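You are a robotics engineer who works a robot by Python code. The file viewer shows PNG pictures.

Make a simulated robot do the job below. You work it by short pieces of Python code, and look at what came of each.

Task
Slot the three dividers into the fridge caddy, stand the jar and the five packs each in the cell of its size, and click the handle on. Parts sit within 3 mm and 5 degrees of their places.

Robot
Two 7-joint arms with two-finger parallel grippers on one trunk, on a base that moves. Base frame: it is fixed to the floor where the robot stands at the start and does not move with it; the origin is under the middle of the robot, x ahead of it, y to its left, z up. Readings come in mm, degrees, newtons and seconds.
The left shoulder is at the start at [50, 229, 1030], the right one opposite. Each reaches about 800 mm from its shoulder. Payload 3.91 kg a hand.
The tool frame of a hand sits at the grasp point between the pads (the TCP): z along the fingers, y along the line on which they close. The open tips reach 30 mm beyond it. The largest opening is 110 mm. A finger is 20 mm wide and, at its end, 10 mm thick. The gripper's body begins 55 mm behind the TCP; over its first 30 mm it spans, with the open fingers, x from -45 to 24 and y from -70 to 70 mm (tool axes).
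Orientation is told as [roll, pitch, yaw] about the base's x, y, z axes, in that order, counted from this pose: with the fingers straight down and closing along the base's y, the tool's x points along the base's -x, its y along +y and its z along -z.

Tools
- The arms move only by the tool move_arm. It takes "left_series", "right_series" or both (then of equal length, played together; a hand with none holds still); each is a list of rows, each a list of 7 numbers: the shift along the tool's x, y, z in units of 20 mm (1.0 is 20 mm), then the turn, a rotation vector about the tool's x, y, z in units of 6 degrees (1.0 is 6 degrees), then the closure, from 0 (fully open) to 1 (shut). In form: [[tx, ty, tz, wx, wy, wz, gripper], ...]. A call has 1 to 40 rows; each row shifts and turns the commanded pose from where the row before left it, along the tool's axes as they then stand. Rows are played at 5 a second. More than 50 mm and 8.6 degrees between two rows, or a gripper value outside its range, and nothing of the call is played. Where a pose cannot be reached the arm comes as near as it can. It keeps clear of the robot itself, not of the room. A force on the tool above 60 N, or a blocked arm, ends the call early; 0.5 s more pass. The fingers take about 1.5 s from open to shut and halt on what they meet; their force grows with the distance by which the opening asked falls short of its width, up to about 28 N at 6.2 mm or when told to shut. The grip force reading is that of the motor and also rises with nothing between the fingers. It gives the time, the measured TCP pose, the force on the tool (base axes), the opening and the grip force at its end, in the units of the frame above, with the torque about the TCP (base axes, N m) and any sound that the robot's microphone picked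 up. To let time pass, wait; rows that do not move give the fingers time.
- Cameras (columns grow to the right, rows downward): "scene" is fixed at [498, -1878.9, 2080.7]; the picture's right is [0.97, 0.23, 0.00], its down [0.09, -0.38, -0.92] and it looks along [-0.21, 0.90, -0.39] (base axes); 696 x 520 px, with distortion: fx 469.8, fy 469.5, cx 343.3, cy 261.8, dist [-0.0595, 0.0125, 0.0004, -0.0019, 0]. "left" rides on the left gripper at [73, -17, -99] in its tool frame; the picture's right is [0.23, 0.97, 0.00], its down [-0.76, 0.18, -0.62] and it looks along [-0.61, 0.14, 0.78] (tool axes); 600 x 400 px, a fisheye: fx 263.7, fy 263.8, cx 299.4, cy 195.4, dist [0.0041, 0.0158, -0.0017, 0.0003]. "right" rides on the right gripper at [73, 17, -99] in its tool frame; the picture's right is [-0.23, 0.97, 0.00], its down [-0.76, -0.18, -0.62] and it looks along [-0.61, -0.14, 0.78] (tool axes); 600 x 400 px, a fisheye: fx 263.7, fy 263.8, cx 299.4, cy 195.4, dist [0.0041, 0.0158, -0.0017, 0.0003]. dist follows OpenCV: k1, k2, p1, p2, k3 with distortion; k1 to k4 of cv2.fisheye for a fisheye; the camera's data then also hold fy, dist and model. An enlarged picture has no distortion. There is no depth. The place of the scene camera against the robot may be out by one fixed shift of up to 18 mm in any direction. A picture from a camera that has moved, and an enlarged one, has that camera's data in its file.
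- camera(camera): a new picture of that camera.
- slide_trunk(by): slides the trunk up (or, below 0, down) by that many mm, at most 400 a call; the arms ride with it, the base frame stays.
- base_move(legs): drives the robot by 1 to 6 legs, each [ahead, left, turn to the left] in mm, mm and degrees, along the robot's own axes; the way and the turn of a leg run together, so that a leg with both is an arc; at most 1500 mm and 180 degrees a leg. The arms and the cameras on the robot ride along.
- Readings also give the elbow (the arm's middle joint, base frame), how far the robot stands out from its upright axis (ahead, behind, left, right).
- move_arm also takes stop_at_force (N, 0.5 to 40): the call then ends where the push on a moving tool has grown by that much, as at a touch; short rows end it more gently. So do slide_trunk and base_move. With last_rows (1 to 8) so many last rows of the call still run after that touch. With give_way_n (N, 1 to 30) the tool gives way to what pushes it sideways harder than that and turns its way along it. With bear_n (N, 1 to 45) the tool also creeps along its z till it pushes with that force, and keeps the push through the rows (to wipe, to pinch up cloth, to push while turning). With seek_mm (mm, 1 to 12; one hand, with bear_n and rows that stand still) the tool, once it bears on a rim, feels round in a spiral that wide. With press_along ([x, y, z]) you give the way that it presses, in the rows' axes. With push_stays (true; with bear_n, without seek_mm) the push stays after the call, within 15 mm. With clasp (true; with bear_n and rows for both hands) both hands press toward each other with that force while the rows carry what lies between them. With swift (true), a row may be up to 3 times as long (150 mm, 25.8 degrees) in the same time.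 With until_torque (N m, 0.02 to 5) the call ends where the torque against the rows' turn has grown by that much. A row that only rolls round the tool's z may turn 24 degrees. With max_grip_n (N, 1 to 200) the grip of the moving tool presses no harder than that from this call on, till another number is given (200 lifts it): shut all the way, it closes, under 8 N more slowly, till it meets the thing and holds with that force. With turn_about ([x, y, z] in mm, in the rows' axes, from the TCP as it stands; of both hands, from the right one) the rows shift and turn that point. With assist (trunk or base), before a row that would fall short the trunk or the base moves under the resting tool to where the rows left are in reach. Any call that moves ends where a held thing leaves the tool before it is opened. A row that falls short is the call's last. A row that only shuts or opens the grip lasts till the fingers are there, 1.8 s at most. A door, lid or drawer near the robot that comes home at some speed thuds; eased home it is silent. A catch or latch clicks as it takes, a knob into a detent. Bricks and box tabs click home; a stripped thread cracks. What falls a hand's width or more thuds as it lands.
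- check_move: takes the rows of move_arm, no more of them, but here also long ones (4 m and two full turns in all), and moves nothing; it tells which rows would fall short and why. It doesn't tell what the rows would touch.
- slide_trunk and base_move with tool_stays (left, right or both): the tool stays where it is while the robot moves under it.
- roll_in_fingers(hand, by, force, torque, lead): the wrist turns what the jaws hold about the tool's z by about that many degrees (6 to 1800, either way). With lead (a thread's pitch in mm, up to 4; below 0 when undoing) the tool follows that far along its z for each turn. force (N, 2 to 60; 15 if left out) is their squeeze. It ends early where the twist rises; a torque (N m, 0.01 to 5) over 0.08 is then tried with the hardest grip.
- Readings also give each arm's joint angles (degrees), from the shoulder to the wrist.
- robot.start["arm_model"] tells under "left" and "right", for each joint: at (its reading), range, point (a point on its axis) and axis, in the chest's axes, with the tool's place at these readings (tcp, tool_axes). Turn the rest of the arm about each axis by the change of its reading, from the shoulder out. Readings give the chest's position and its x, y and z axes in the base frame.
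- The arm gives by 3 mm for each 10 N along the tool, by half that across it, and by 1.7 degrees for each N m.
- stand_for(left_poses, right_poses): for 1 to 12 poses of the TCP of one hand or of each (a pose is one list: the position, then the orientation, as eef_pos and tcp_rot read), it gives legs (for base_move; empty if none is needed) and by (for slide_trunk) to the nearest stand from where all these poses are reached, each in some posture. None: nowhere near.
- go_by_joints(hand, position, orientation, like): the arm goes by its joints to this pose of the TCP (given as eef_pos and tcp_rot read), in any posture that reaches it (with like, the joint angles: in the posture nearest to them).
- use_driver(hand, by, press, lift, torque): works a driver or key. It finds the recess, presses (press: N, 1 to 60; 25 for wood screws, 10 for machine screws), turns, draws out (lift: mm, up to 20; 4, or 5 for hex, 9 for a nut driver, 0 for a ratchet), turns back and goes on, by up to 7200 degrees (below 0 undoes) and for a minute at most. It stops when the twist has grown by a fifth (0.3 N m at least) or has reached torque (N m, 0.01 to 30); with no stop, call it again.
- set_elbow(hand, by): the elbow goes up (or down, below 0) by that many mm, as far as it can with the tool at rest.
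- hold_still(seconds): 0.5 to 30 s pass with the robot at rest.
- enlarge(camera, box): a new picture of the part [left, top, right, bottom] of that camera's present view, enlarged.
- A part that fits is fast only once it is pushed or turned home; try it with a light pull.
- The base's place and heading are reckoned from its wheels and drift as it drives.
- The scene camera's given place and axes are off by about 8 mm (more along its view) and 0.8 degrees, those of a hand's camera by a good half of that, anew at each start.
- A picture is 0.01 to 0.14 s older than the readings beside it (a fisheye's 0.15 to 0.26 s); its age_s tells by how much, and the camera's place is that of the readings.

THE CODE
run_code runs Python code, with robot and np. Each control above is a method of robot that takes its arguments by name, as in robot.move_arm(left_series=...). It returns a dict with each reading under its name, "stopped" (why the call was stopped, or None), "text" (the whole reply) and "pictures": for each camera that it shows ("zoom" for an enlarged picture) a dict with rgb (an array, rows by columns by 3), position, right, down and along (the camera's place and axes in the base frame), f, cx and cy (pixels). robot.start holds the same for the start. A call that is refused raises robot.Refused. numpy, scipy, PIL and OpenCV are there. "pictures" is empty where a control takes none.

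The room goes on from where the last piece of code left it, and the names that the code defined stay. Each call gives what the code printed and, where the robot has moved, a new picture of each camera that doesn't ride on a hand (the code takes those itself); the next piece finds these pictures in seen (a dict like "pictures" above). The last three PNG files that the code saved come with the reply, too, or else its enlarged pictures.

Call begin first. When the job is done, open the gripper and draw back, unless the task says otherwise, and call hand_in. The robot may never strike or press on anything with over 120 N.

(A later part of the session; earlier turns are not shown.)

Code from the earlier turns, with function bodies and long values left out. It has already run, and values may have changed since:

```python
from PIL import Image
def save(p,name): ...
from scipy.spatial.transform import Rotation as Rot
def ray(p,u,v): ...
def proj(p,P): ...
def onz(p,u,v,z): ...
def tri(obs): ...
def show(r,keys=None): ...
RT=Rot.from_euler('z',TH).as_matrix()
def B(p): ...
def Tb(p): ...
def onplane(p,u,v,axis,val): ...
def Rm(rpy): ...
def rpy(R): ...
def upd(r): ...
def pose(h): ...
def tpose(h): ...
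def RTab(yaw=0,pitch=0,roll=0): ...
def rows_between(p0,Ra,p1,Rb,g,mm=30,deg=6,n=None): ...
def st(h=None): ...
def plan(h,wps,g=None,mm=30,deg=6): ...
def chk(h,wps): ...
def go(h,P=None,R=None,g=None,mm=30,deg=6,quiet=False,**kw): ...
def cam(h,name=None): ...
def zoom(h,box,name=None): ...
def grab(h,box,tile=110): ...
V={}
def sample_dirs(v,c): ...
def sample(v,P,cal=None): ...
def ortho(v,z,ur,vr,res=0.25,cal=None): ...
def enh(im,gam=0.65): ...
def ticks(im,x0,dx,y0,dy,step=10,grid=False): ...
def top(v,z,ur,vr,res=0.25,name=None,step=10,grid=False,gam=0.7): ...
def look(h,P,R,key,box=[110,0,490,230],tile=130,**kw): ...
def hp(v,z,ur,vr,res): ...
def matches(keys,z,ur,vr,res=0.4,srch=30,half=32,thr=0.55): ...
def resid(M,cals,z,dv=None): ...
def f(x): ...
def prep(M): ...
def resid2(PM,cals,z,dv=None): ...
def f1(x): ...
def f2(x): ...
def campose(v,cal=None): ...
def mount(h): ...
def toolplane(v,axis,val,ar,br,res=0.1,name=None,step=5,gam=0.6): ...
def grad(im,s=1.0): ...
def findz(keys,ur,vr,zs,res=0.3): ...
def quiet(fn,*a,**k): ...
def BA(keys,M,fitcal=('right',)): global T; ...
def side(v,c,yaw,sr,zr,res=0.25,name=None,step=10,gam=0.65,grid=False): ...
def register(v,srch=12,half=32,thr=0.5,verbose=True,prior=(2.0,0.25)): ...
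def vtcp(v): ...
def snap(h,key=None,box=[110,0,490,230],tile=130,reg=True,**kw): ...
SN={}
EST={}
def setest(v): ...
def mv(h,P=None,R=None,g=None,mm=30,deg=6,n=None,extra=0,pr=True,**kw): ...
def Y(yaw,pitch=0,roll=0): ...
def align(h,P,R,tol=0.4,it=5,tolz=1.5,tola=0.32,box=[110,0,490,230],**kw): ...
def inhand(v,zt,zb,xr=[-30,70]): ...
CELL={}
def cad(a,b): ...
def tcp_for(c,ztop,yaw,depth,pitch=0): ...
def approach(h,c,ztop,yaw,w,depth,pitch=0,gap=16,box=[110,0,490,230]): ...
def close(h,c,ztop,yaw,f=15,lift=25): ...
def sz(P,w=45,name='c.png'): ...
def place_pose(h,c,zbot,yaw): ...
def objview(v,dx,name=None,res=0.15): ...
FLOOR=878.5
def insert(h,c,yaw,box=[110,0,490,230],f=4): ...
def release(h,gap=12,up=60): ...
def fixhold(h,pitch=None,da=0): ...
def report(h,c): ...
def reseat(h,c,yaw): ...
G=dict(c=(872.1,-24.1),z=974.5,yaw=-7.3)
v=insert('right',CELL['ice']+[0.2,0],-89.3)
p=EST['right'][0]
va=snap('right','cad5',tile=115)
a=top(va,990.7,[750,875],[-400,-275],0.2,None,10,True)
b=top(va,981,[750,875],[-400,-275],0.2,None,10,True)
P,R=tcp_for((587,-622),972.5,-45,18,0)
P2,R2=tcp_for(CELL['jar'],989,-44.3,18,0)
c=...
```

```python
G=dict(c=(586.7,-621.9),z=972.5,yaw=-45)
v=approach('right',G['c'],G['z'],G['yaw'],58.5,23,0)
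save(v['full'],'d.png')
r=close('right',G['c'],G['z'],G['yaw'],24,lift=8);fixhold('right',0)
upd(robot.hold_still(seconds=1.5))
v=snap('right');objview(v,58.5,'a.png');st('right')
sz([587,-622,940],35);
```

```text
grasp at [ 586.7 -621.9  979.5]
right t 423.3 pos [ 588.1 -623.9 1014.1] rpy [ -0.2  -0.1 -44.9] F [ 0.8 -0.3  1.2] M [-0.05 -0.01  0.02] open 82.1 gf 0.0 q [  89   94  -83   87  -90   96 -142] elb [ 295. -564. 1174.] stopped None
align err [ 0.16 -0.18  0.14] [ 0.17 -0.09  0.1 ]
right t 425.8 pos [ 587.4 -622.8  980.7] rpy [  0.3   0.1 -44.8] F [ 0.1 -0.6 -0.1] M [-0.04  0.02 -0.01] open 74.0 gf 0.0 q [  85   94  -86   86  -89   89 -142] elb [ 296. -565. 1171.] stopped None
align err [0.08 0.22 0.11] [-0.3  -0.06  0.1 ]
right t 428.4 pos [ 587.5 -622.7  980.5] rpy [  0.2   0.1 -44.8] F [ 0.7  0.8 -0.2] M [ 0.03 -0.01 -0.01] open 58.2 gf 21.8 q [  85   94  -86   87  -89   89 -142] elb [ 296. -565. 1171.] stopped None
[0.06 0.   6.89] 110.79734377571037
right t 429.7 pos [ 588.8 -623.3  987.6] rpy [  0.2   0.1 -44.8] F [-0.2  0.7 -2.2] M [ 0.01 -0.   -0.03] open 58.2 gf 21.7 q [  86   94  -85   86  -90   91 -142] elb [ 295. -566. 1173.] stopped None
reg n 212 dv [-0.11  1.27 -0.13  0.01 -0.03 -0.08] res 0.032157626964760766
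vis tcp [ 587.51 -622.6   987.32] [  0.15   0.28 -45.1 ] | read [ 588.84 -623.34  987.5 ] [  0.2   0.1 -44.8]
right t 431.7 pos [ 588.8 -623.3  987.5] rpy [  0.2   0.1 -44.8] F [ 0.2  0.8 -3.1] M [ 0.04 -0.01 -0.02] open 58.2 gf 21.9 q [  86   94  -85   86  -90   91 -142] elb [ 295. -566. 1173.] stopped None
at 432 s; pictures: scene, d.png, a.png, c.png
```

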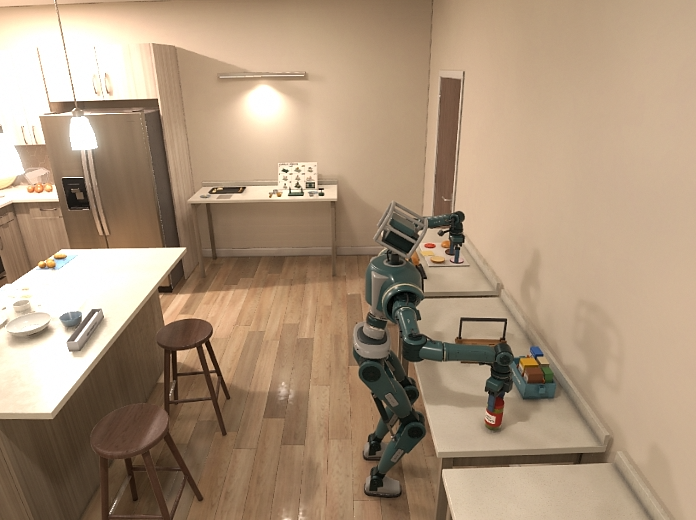

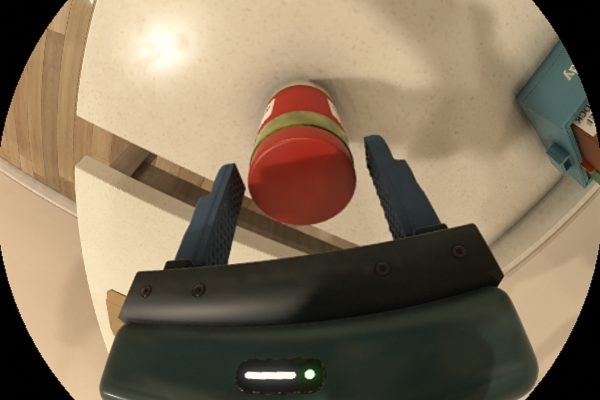

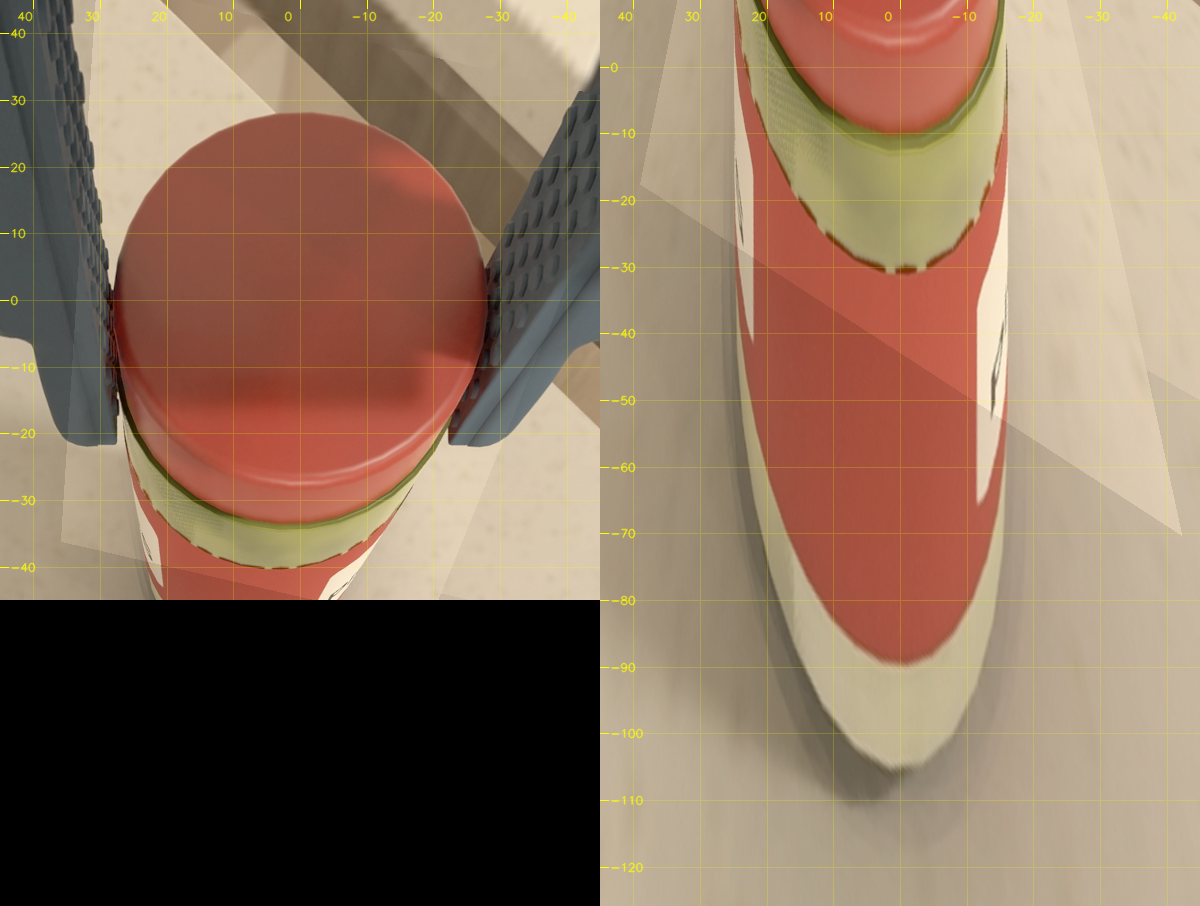

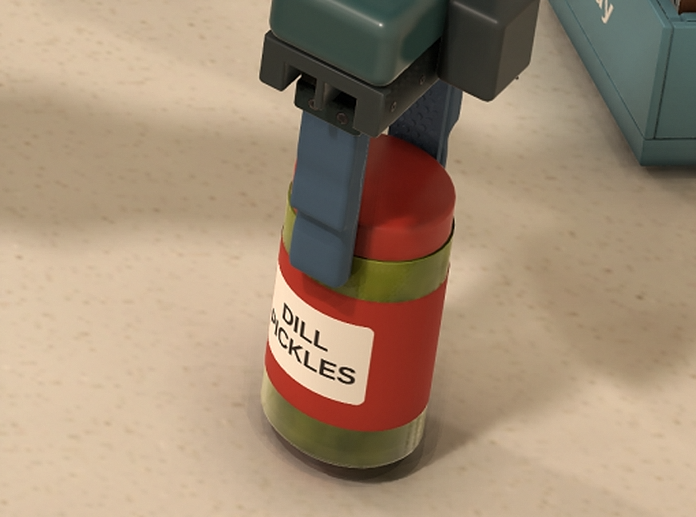

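```python
setest(v)
cj=CELL['jar']+[-0.3,0.3]
P,R=place_pose('right',cj,1003,-44.3);print(P,rpy(R))
mv('right',[620,-580,1080],mm=12)
mv('right',[680,-480,P[2]],mm=14)
mv('right',P,R,mm=14,deg=3)
v=snap('right');objview(v,58.5,'a.png');st('right')
sz([810,-350,990]);
```

```text
[ 791.81 -324.07 1120.69] [  0.    0.  -44.3]
right t 433.9 pos [ 619.4 -580.1 1079.5] rpy [  0.3   0.1 -44.9] F [-0.3 -0.5 -1.7] M [-0.01 -0.02 -0.01] open 58.2 gf 21.8 q [  92   86  -74   87  -91  108 -134] elb [ 334. -561. 1179.] stopped None
right t 436.1 pos [ 680.2 -478.8 1121.3] rpy [  0.2   0.1 -44.8] F [ 0.7  0.2 -3.3] M [0.01 0.01 0.01] open 58.2 gf 22.0 q [  95   71  -71   88  -89  114 -118] elb [ 415. -541. 1191.] stopped None
right t 439.4 pos [ 788.5 -324.2 1121. ] rpy [  0.   -0.4 -44.1] F [ 0.9  0.3 -2.2] M [ 0.01  0.01 -0.02] open 58.2 gf 22.3 q [ 100   42  -80   72  -88  108 -106] elb [ 531. -449. 1220.] stopped None
reg n 408 dv [-0.85  0.11  0.03 -0.02  0.01 -0.13] res 0.037712732085992684
vis tcp [ 788.78 -324.08 1121.24] [  0.01  -0.36 -44.18] | read [ 788.5 -324.1 1121. ] [ -0.   -0.5 -44. ]
right t 439.9 pos [ 788.5 -324.1 1121. ] rpy [ -0.   -0.5 -44. ] F [ 0.3  0.  -3.3] M [-0.03 -0.01 -0.03] open 58.2 gf 22.0 q [ 100   42  -80   72  -88  108 -106] elb [ 531. -449. 1220.] stopped None
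at 440 s; pictures: scene, a.png, c.png
```

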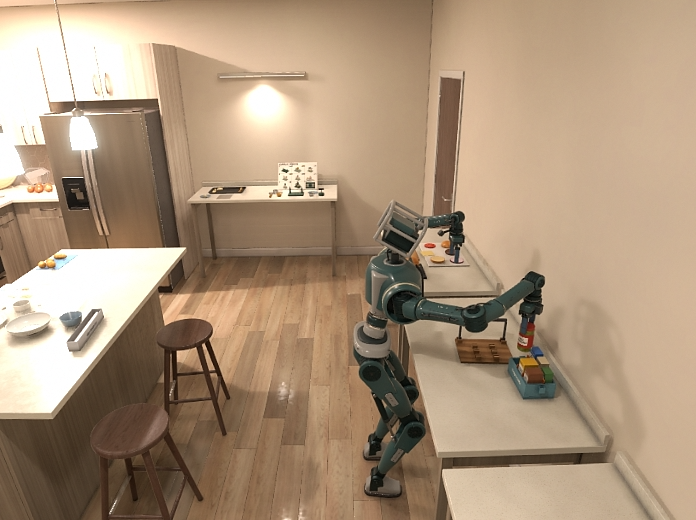

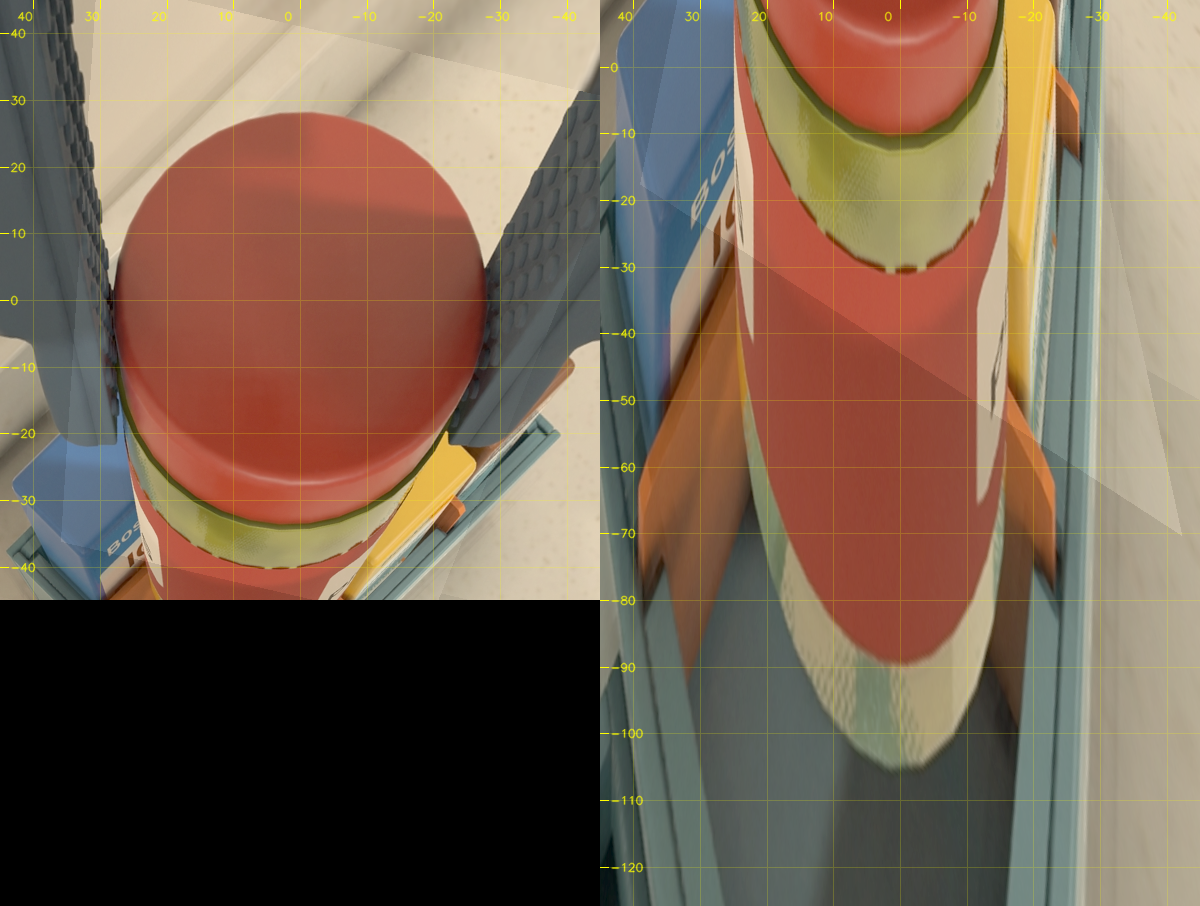

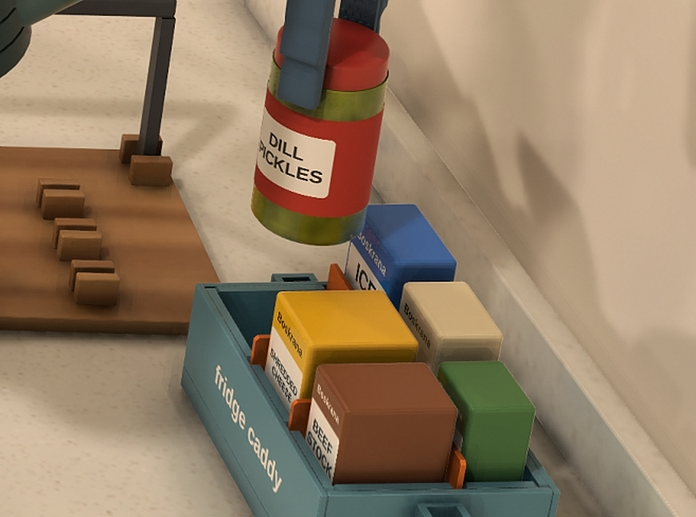

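```python
setest(v);h='right'
P,R=place_pose(h,cj,995,-44.3);mv(h,P,R,mm=6,extra=1)
v=align(h,P,R,tol=1.0,tola=0.4)
for zb in (956,925,906,886):
    P,R=place_pose(h,cj,zb,-44.3)
    r=mv(h,P,R,mm=3 if zb>900 else 2,stop_at_force=3.5,extra=1)
    if r['stopped']: print('STOPPED');break
    v=align(h,P,R,tol=0.7,tola=0.4,it=3)
if not r['stopped']:
    P,R=place_pose(h,cj,FLOOR-4,-44.3)
    r=mv(h,P,R,mm=1.2,stop_at_force=4)
v=report(h,cj)
save(v['full'],'b.png');sz([810,-350,960],30);
```

```text
right t 440.6 pos [ 793.2 -324.3 1114.2] rpy [  0.2  -0.1 -44. ] F [ 0.3  0.9 -2.5] M [ 0.01 -0.02  0.02] open 58.2 gf 22.0 q [  99   42  -80   72  -89  107 -106] elb [ 531. -448. 1219.] stopped None
align err [ 0.23 -0.25 -0.92] [-0.27  0.19 -0.13]
right t 444.3 pos [ 793.6 -322.9 1070.8] rpy [ -0.4   0.2 -44. ] F [ 0.3 -0.3 -2.1] M [-0.04 -0.    0.02] open 58.2 gf 22.3 q [  95   43  -82   74  -90  102 -106] elb [ 532. -454. 1201.] stopped None
align err [-1.19  0.05  1.39] [ 0.23 -0.34 -0.13]
align err [-0.02  0.25 -0.21] [ 0.21 -0.32 -0.13]
right t 448.4 pos [ 791.1 -323.8 1042.9] rpy [  0.   -0.2 -44.5] F [ 0.   0.9 -3. ] M [ 0.01 -0.   -0.04] open 58.2 gf 22.1 q [  92   45  -83   76  -91   99 -104] elb [ 527. -460. 1190.] stopped None
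align err [ 1.4  -0.54 -0.47] [0.2  0.11 0.38]
align err [0.24 0.48 0.59] [0.2  0.12 0.37]
right t 451.7 pos [ 792.8 -322.1 1024.2] rpy [  0.2   0.  -44.2] F [ 0.2 -0.9 -2.5] M [ 0.02 -0.    0.01] open 58.2 gf 21.6 q [  90   45  -83   76  -92   97 -105] elb [ 529. -458. 1181.] stopped None
align err [-1.26 -0.42 -1.16] [-0.04  0.03  0.06]
align err [-0.38 -0.46 -0.1 ] [-0.04  0.03  0.04]
right t 455.9 pos [ 792.4 -323.5 1004.4] rpy [  0.1   0.  -44.2] F [-0.3  0.5 -3.6] M [ 0.    0.02 -0.03] open 58.2 gf 21.9 q [  88   45  -84   77  -92   94 -104] elb [ 525. -462. 1174.] stopped None
align err [ 0.74 -0.02 -0.09] [-0.05  0.02  0.04]
align err [ 0.56  0.14 -0.04] [-0.05  0.02  0.05]
** estimate reset; wanted [ 791.81 -324.07  992.19]
right t 459.9 pos [ 791.9 -324.7  994.9] rpy [  0.1   0.1 -44.2] F [-0.2  0.7 -1.3] M [ 0.02  0.05 -0.03] open 58.2 gf 21.9 q [  87   45  -84   77  -93   94 -105] elb [ 528. -462. 1166.] stopped stopped in row 10 (right hand): the force on the tool changed by as much as was asked; the commanded pose now lies on the row's line, as far along as the tool got
reg n 225 dv [ 0.58  0.44  1.07 -0.06  0.04 -0.09] res 0.036905369203623195
vis tcp [ 791.57 -324.28  995.61] [  0.05   0.07 -44.32] | read [ 792.12 -324.87  994.9 ] [  0.2   0.1 -44.2]
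top [ 791.52 -324.22  988.72] bottom [ 791.49 -324.05  877.92] cell [ 791.77 -324.02]
right t 460.4 pos [ 792.1 -324.9  994.9] rpy [  0.2   0.1 -44.2] F [ 0.4  0.  -2.2] M [ 0.02 -0.01 -0.03] open 58.2 gf 21.9 q [  87   45  -84   77  -93   94 -105] elb [ 528. -462. 1166.] stopped None
at 460 s; pictures: scene, b.png, c.png
```

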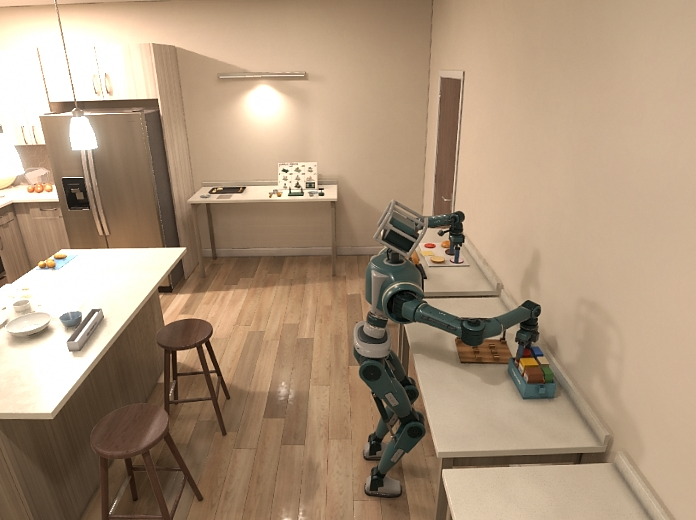

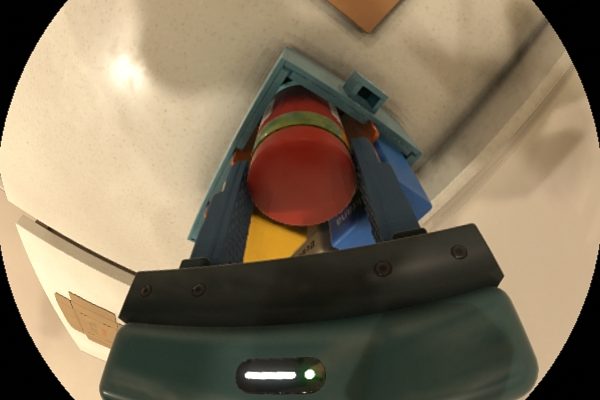

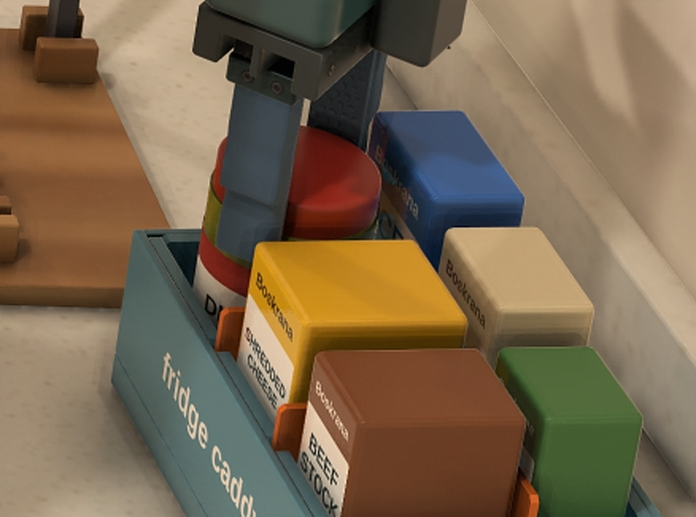

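```python
release('right',gap=4,up=80)
mv('right',[850,-350,1080],Y(-30,8),g=0,extra=2)
va=snap('right','cad6',tile=115);setest(va)
top(va,985,[740,890],[-500,-250],0.2,'a.png',10,False)
V['_a']=SN['cad1'];V['_b']=SN['cad2'];V['_c']=SN['cad5'];V['_d']=SN['cad6']
zl=findz(['_a','_b','_c','_d','c4'],[798,828],[-283,-263],np.arange(920,936,0.25),0.15)
zr=findz(['_a','_b','c3','c4','c5'],[800,832],[-495,-474],np.arange(920,936,0.25),0.15);print(zl,zr)
a=[top(V[k],zl[0],[795,833],[-292,-260],0.08,None,5,True) for k in ('_b','_c','_d')]
b=[top(V[k],zr[0],[797,835],[-497,-465],0.08,None,5,True) for k in ('_b','c3','c4')]
Image.fromarray(np.vstack([np.hstack(a),np.hstack(b)])).save('b.png')
```

```text
right t 461.3 pos [ 792.1 -324.9  994.9] rpy [  0.2   0.1 -44.2] F [-0.6 -0.3  0.1] M [-0.01  0.02 -0.03] open 62.3 gf 0.0 q [  87   45  -84   77  -93   93 -105] elb [ 526. -463. 1166.] stopped None
right t 464.1 pos [ 792.1 -324.5 1075.9] rpy [  0.2   0.  -44.2] F [-0.6 -0.4 -0.3] M [ 0.    0.05 -0.01] open 62.3 gf 0.1 q [  95   44  -80   74  -90  104 -105] elb [ 532. -454. 1196.] stopped None
right t 465.5 pos [ 850.1 -349.3 1079.3] rpy [ -0.2   8.2 -29.6] F [-0.1  1.2  0.6] M [0.03 0.01 0.01] open 109.8 gf 0.0 q [  98   25  -83   31  -91  108 -144] elb [ 577. -371. 1212.] stopped None
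reg n 284 dv [-1.6  -0.24 -0.22 -0.03 -0.07 -0.19] res 0.041646810344218466
vis tcp [ 849.63 -349.69 1079.91] [ -0.06   8.23 -29.93] | read [ 849.96 -349.46 1079.4 ] [ -0.2   8.2 -29.7]
(np.float64(927.5), 0.47) (np.float64(927.75), 0.59)
at 466 s; pictures: scene, a.png, b.png
```

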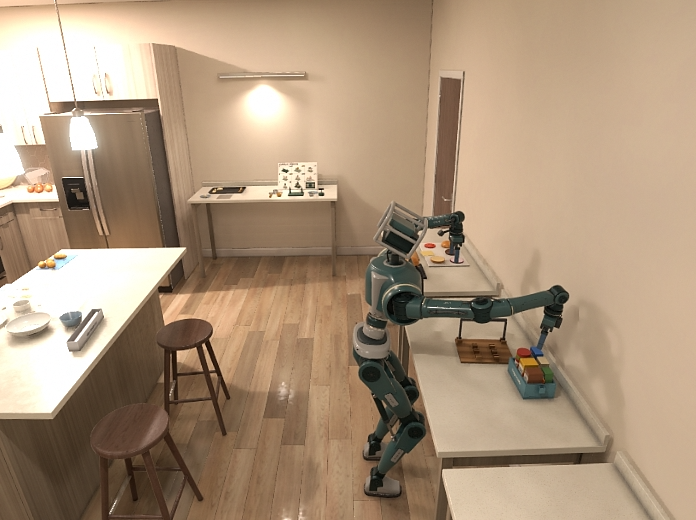

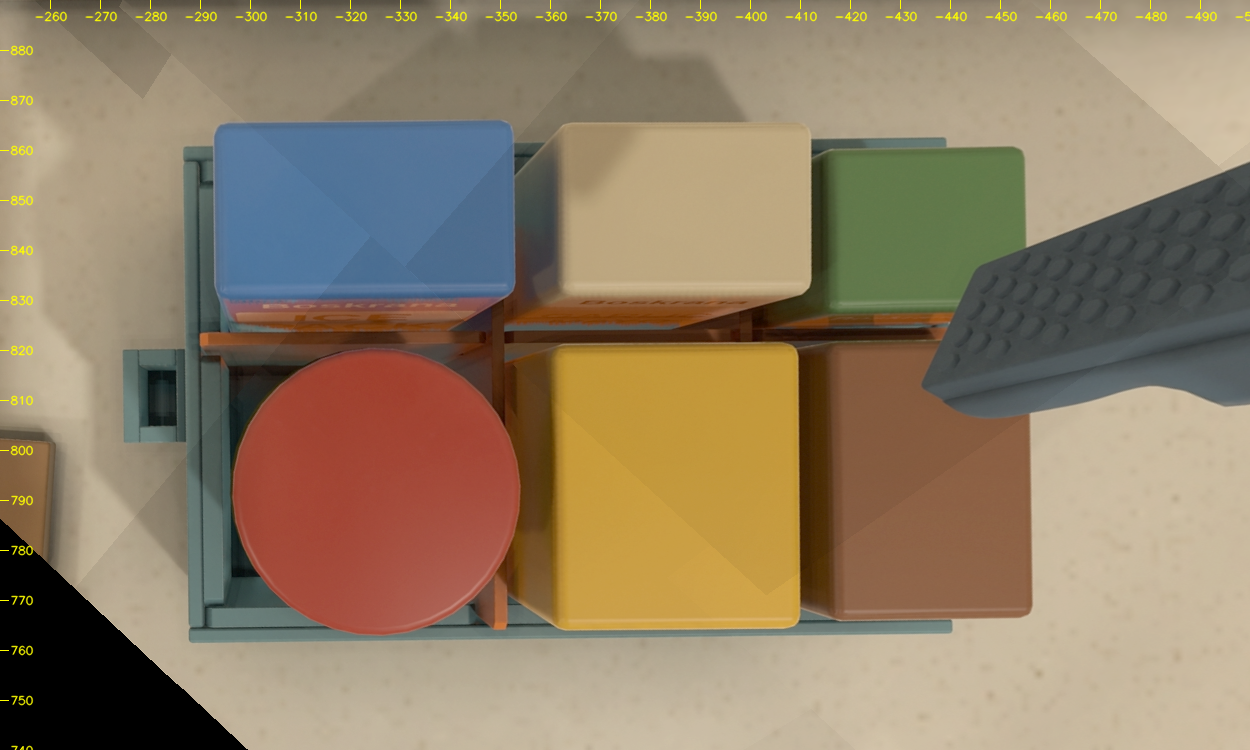

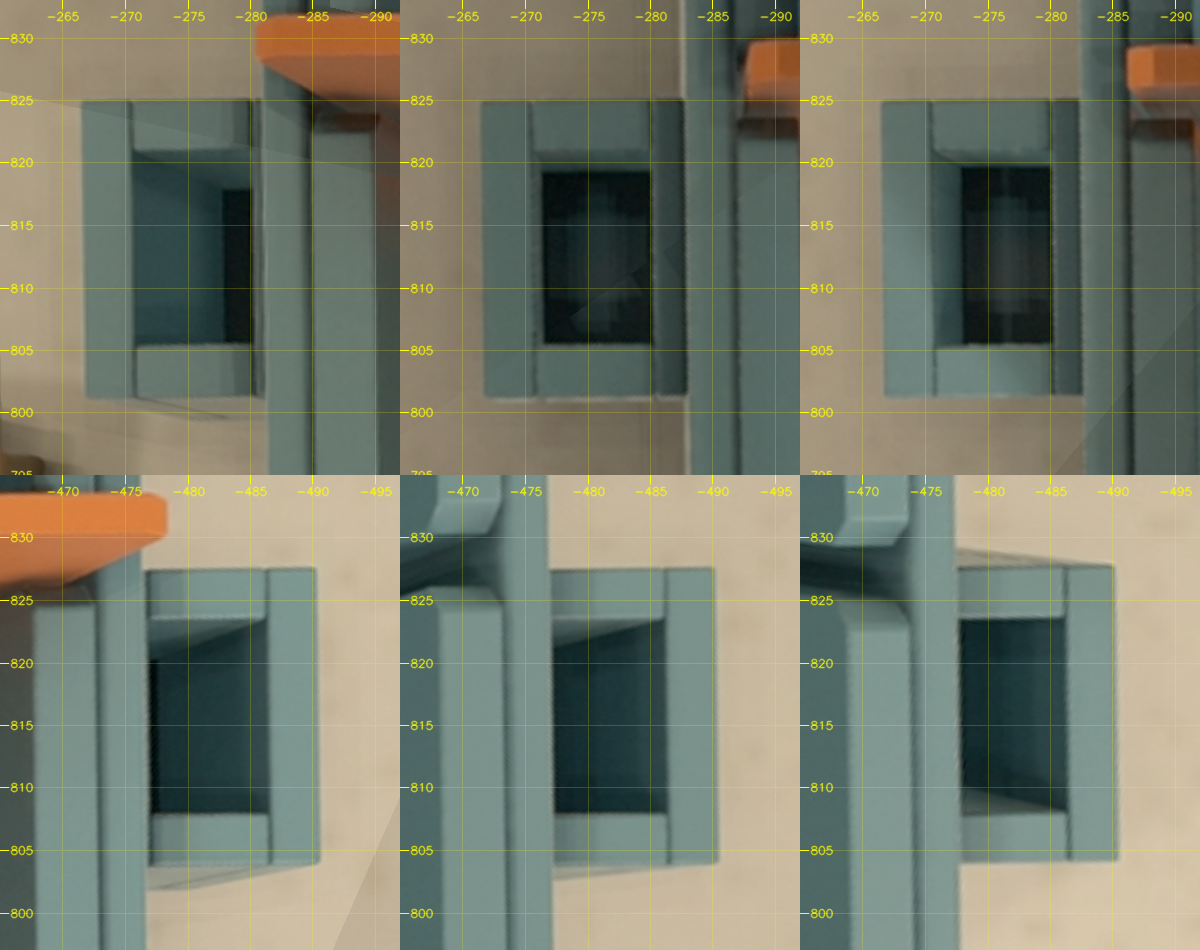

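```python
mv('right',[740,-230,1090],Y(45,0),g=0)
v1=snap('right','h1');setest(v1)
mv('right',[692,-170,1070],Y(80,-15))
v2=snap('right','h2',box=[60,0,540,260]);setest(v2)
save(v2['full'],'b.png')
a=side(v2,[692,-72.5],-3.7,[-120,120],[860,1010],0.22);b=side(V['l5'],[692,-60.5],-3.7,[-120,120],[860,1010],0.22)
Image.fromarray(np.vstack([a,b])).save('a.png')
```

```text
** estimate reset; wanted [ 740. -230. 1090.]
right t 469.1 pos [ 745.7 -237.5 1088.8] rpy [-0.   0.2 41.3] F [-0.6  1.4  1. ] M [-0.01 -0.01  0.02] open 109.8 gf 0.0 q [  92   39  -73   88  -89  109 -172] elb [ 544. -436. 1181.] stopped None
reg n 206 dv [-1.05 -0.61 -1.74 -0.04 -0.08 -0.21] res 0.05062221852178439
vis tcp [ 745.62 -236.42 1088.25] [ 0.01  0.28 41.3 ] | read [ 745.98 -237.47 1088.5 ] [ 0.1  0.2 41.3]
** estimate reset; wanted [ 692. -170. 1070.]
right t 469.9 pos [ 746.  -235.8 1086.9] rpy [ 0.1  0.1 41.3] F [-0.5 -0.1 -0.5] M [-0.   -0.02  0.  ] open 109.8 gf 0.1 q [  90   39  -70   88  -90  110 -172] elb [ 548. -435. 1179.] stopped None
reg n 792 dv [-0.71  0.39 -0.28 -0.01  0.04 -0.15] res 0.04926388185006658
vis tcp [ 744.69 -235.53 1088.2 ] [ 0.04  0.28 41.26] | read [ 745.87 -235.8  1086.9 ] [-0.   0.2 41.3]
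at 470 s; pictures: scene, b.png, a.png
```

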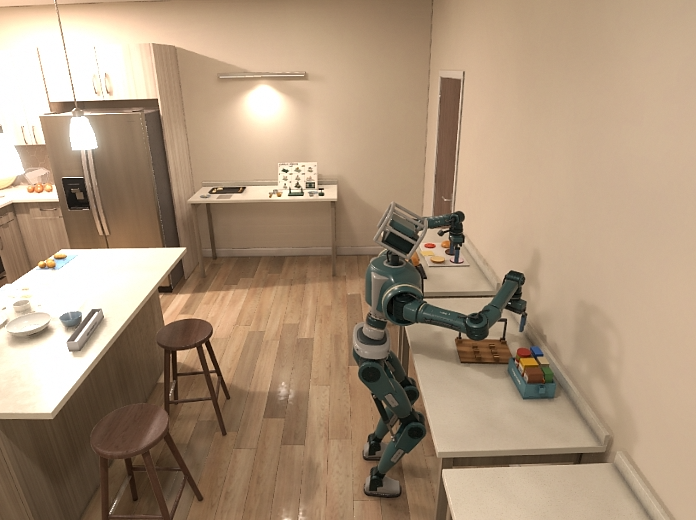

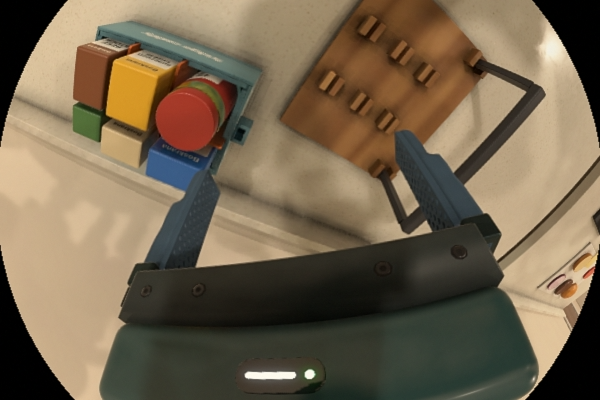

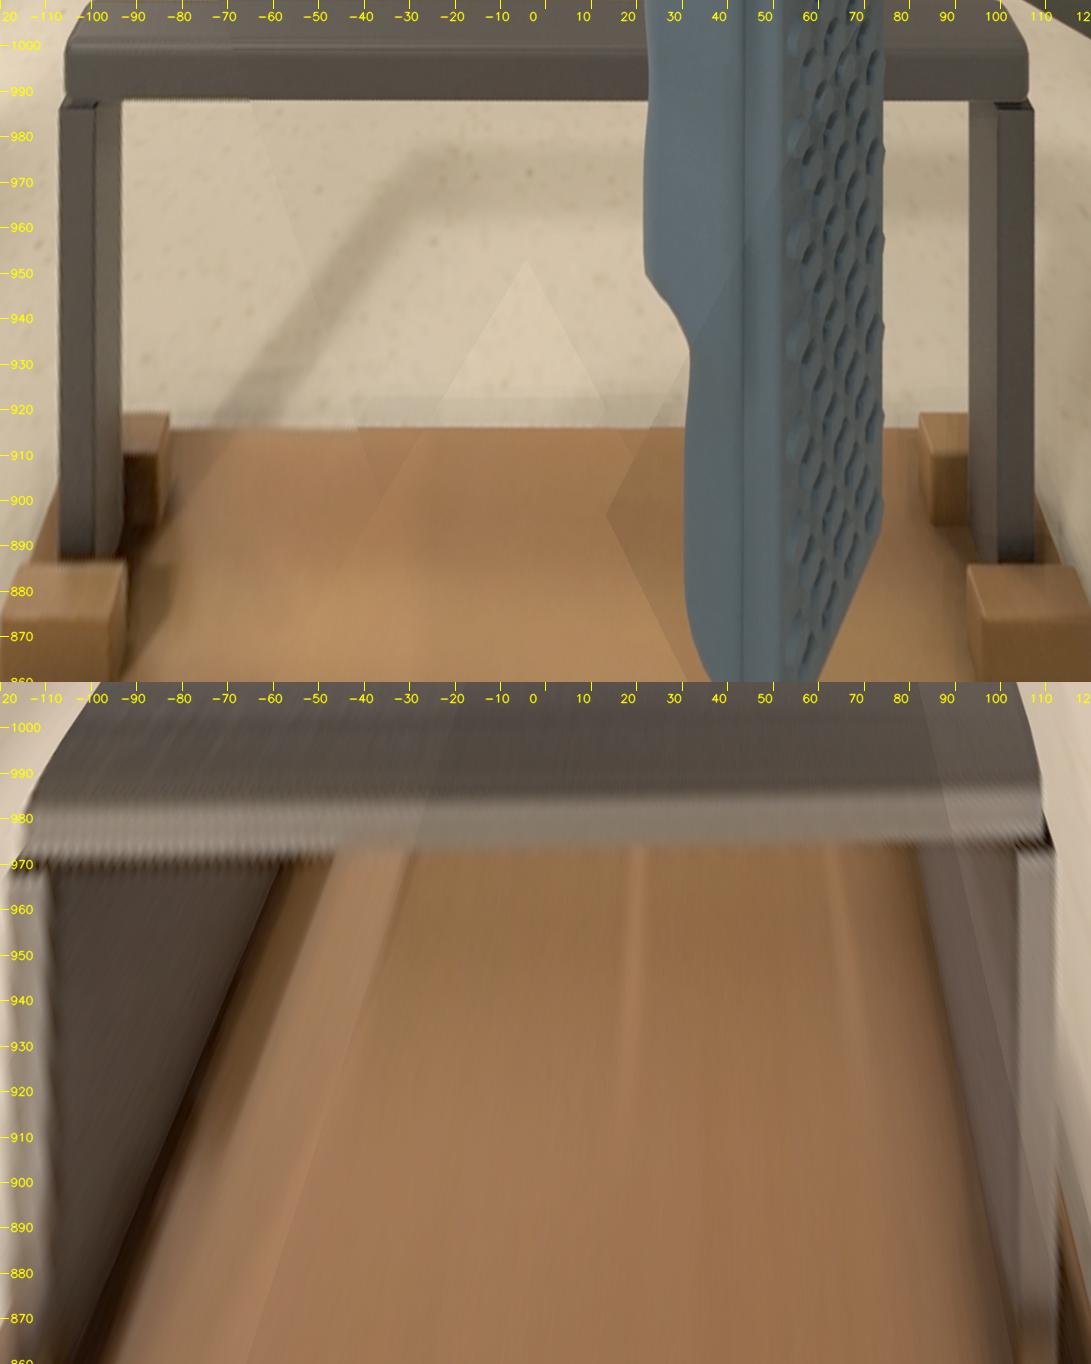

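```python
mv('right',[700,-130,1090],Y(-3.7,0),g=0.7)
mv('right',[692.3,-66.5,1045],Y(-3.7,0))
v=align('right',[692.3,-66.5,1045],Y(-3.7),tol=0.8,tolz=2)
top(v,999.5,[575,810],[-110,-20],0.25,'a.png',10,True)
r=mv('right',[692.3,-66.5,1008],stop_at_force=4,mm=8)
assert not r['stopped']
v=align('right',[692.3,-66.5,1008],Y(-3.7),tol=0.6,tolz=1)
save(v['full'],'b.png');sz([692,-66,980],50);
```

```text
right t 472.8 pos [ 698.  -129.3 1091.4] rpy [ 0.4  0.  -3. ] F [-0.6  0.4  0. ] M [0.04 0.03 0.01] open 32.8 gf 0.0 q [ 100   30  -82   96  -80  102 -110] elb [ 571. -393. 1218.] stopped None
right t 473.9 pos [ 693.5  -66.8 1046.3] rpy [ 0.1  0.  -3.3] F [ 0.2 -0.6 -0.2] M [-0.01  0.02  0.01] open 32.8 gf 0.1 q [  96   21  -86   94  -84   96 -103] elb [ 589. -348. 1201.] stopped None
align err [-0.78 -0.08 -1.39] [-0.17  0.02 -0.27]
right t 476.4 pos [ 691.5  -66.5 1007.2] rpy [ 0.2  0.  -3.3] F [-0.5  0.4 -0.5] M [ 0.01 -0.02 -0.01] open 32.8 gf 0.0 q [  92   21  -88   95  -88   93 -103] elb [ 590. -348. 1180.] stopped None
align err [0.61 0.06 0.45] [-0.18  0.03 -0.26]
align err [0.1  0.14 0.32] [-0.19  0.03 -0.27]
at 478 s; pictures: scene, a.png, b.png, c.png
```

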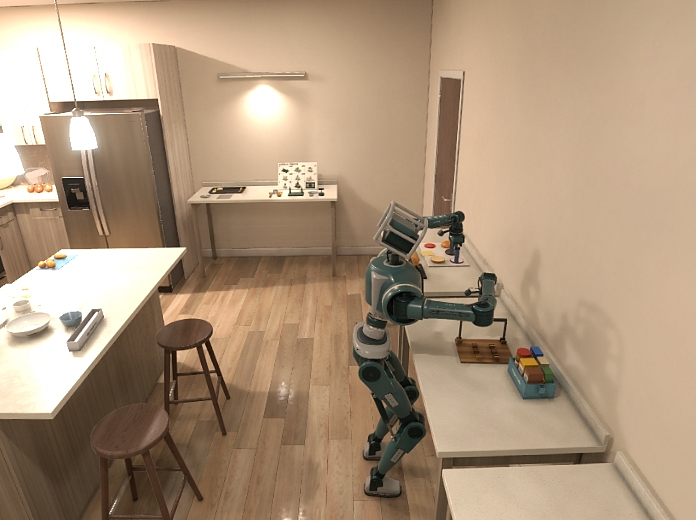

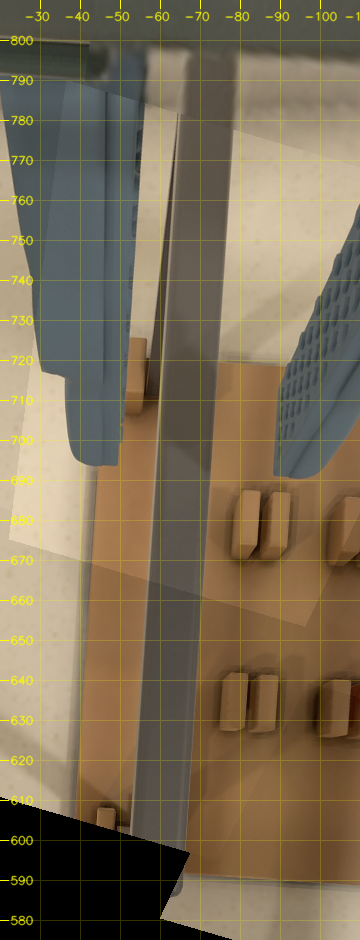

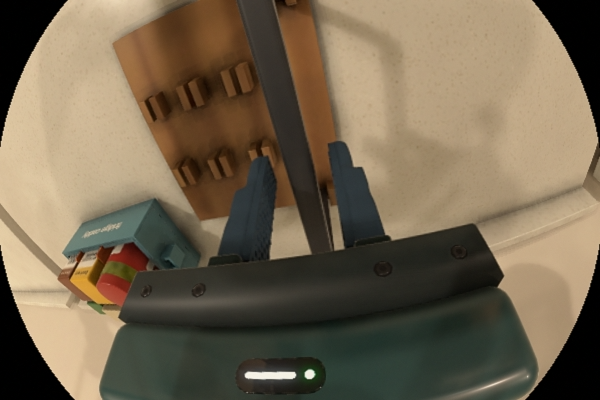

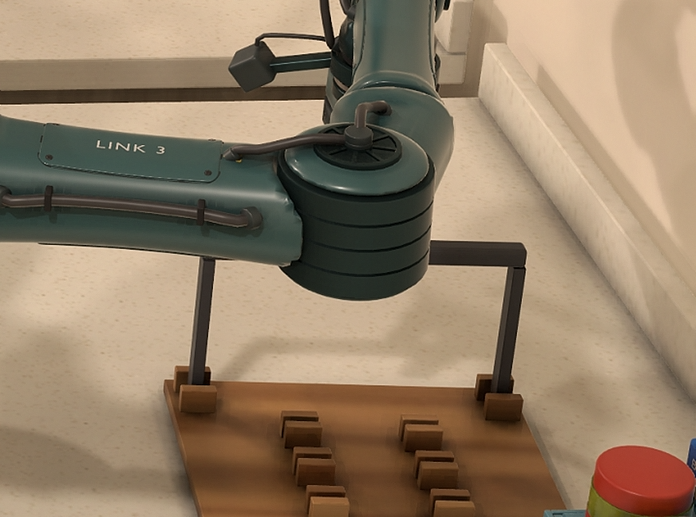

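```python
p0=EST['right'][0].copy();print(p0,rpy(EST['right'][1]))
r=mv('right',g=1.0,extra=7,max_grip_n=200)
r=mv('right',[None,None,1035],mm=5,stop_at_force=10)
assert not r['stopped']
r=mv('right',[None,None,1080],mm=15)
sz([692,-66,1020],50);
chk('right',[([700,-150,1145],RTab(-20)),([814.5,-378.5,1145],RTab(-89.3)),([814.5,-378.5,1035],RTab(-89.3))])
```

```text
[ 692.2   -66.64 1007.68] [ 0.19 -0.02 -3.43]
right t 480.3 pos [ 691.9  -66.5 1007.3] rpy [ 0.2  0.  -3.3] F [-0.2  0.1  0.4] M [-0.02  0.01  0.  ] open 12.9 gf 27.6 q [  92   21  -88   95  -88   93 -103] elb [ 590. -348. 1180.] stopped None
right t 482.0 pos [ 691.   -67.1 1035.3] rpy [ 0.2  0.  -3.3] F [-0.6 -0.4  0.1] M [-0.   -0.01  0.04] open 12.8 gf 27.8 q [  95   21  -86   95  -85   95 -103] elb [ 589. -347. 1193.] stopped None
right t 482.9 pos [ 691.6  -65.7 1081.5] rpy [ 0.2  0.  -3.3] F [ 0.   0.1 -0.4] M [-0.01  0.02 -0.02] open 12.8 gf 28.0 q [  99   20  -83   92  -81  100 -103] elb [ 587. -341. 1215.] stopped None
every row is in reach
at 483 s; pictures: scene, c.png
```

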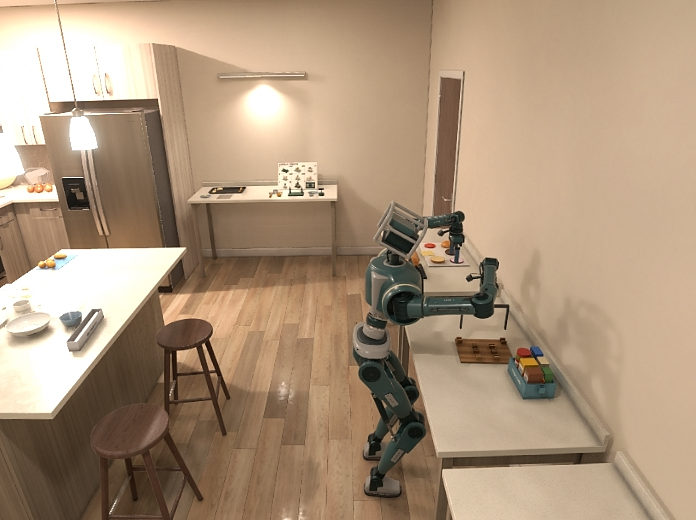

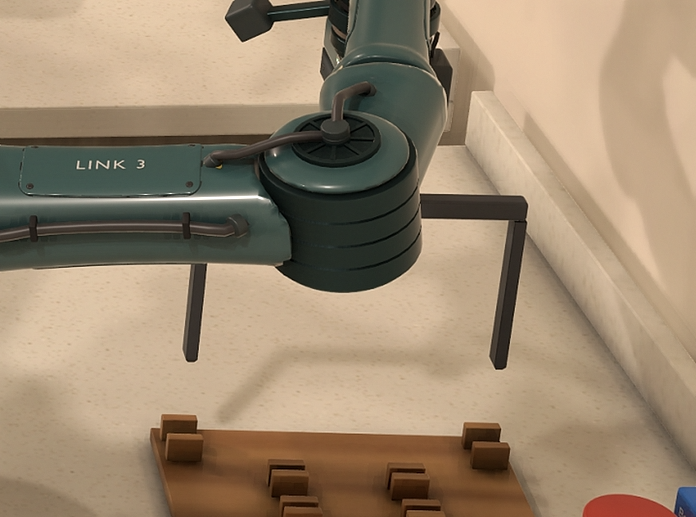

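```python
mv('right',[700,-150,1148],Y(-20),mm=15,deg=4)
mv('right',[814.5,-378.5,1148],Y(-89.3),mm=15,deg=4)
def snap2(h,**kw):
    upd(robot.hold_still(seconds=0.5))
    v=grab(h,[110,0,490,230],130)
    for b in ([180,0,330,110],[130,0,400,180]): v['tiles'].append(zoom(h,b))
    register(v);p,Rt=vtcp(v);print('vis tcp',p,rpy(Rt));setest(v);return v
v=snap2('right')
a=toolplane(v,2,8.2,[40,125],[-15,20],0.1,step=5)
b=toolplane(v,2,133,[40,125],[-15,20],0.1,step=5)
Image.fromarray(np.vstack([a,b])).save('a.png')
toolplane(v,1,7,[60,125],[0,145],0.15,'b.png',step=5)
sz([814,-378,1010],55);
```

```text
right t 484.9 pos [ 699.1 -150.3 1146.9] rpy [  0.1   0.  -20. ] F [ 1.1 -0.2 -1.1] M [-0.01  0.02  0.  ] open 12.8 gf 28.3 q [111  32 -88  92 -71 102 -97] elb [ 550. -403. 1268.] stopped None
right t 488.9 pos [ 813.5 -377.1 1149.4] rpy [  0.2  -0.1 -89.2] F [-0.8  0.7  0.1] M [-0.03 -0.01  0.  ] open 12.8 gf 28.8 q [111  39 -96  54 -81 105 -75] elb [ 529. -435. 1257.] stopped None
reg n 482 dv [-1.28  0.74 -1.11  0.   -0.01 -0.14] res 0.043286963256264244
vis tcp [ 812.69 -378.02 1149.13] [  0.16   0.04 -89.29]
at 489 s; pictures: scene, a.png, b.png, c.png
```

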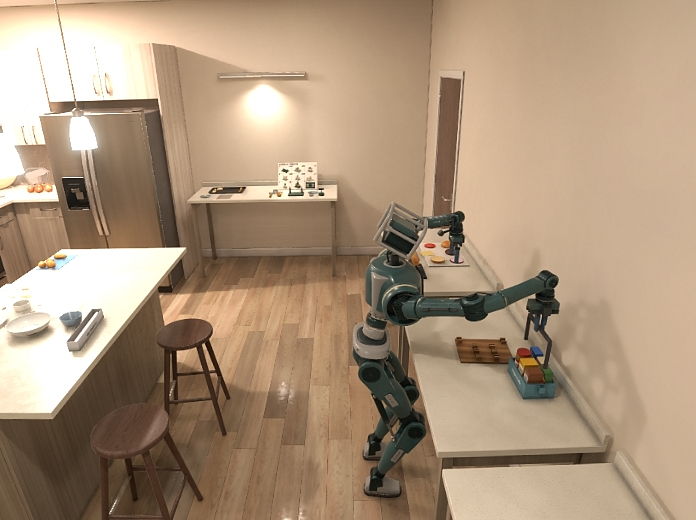

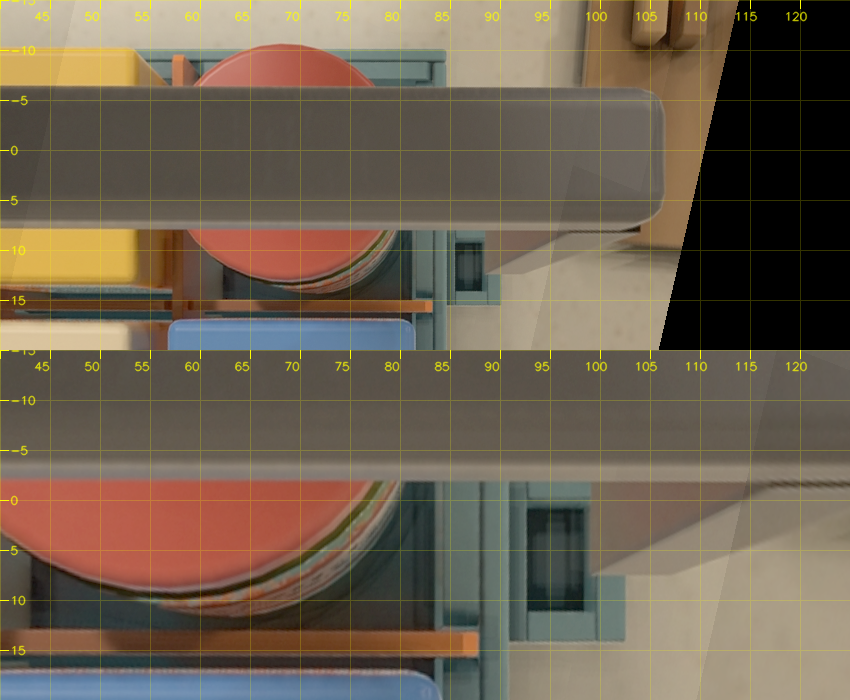

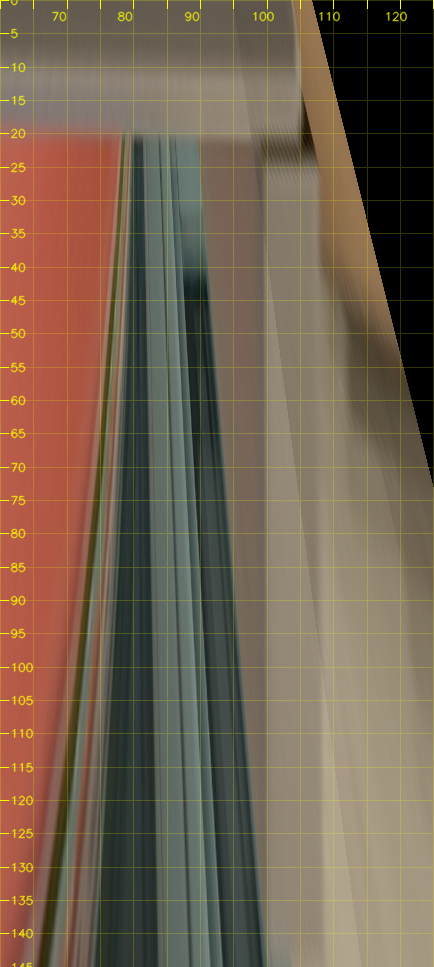

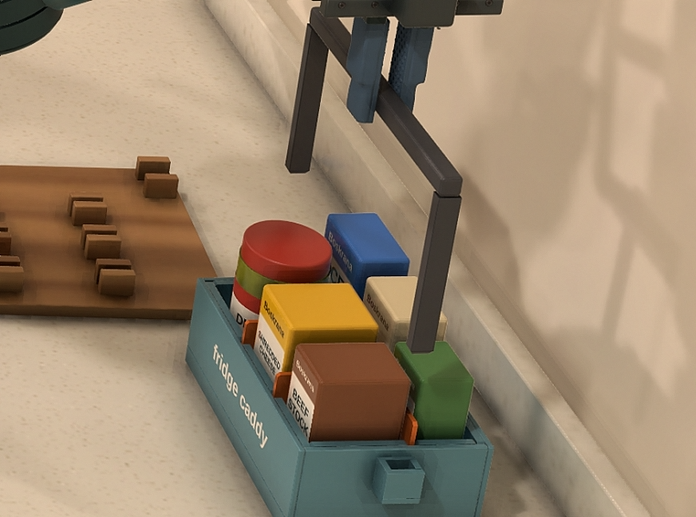

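```python
TIP=np.array([0.0,0.2,135.5])
def align_tip(Pt,R,tol=0.45,it=6,tola=0.25):
    h='right'
    for i in range(it):
        v=quiet(snap2,h);p,Rt=EST[h]
        e=np.array(Pt)-(p+Rt@TIP);ea=np.degrees(Rot.from_matrix(R@Rt.T).as_rotvec())
        print('tip err',e,ea)
        if (np.abs(e[:2]).max()<tol and abs(e[2])<1.2 and np.abs(ea).max()<tola) or i==it-1: break
        ea2=np.where(np.abs(ea)<tola,0,ea*0.7);Rn=Rot.from_rotvec(np.radians(ea2)).as_matrix()@Rt
        e2=np.where(np.abs(e)<2,e*0.7,e)
        mv(h,p+Rt@TIP+e2-Rn@TIP,Rn,extra=1,pr=False)
    return v
RH=Y(-89.29)
mv('right',[814.5,-378.5,1100],RH,mm=8)
r=mv('right',[814.5,-378.5,1068],RH,mm=4,stop_at_force=4)
assert not r['stopped']
v=align_tip([814.5,-378.5,931],RH)
top(v,929,[795,835],[-295,-255],0.07,'a.png',5)
sz([815,-481,930],18,'b.png');st('right')
```

```text
right t 491.2 pos [ 816.9 -379.1 1100.2] rpy [  0.2  -0.1 -89.1] F [-0.6 -0.5 -0.4] M [0.02 0.04 0.01] open 12.8 gf 27.8 q [108  42 -99  59 -80  99 -74] elb [ 527. -447. 1240.] stopped None
right t 493.2 pos [ 816.  -379.3 1067.5] rpy [ -0.3   0.  -89.1] F [ 0.7 -0.6 -1. ] M [-0.01  0.    0.03] open 12.8 gf 28.4 q [ 105   43 -100   62  -81   96  -73] elb [ 529. -453. 1224.] stopped None
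tip err [ 1.22  1.61 -0.71] [-0.08 -0.33 -0.04]
tip err [ 0.12  0.44 -0.55] [-0.09  0.19 -0.07]
right t 494.7 pos [ 816.3 -378.7 1067.6] rpy [  0.2   0.2 -89.1] F [ 0.1  0.1 -0.3] M [0.02 0.01 0.02] open 12.8 gf 27.9 q [ 105   43 -100   62  -81   96  -72] elb [ 525. -452. 1222.] stopped None
at 495 s; pictures: scene, a.png, b.png
```

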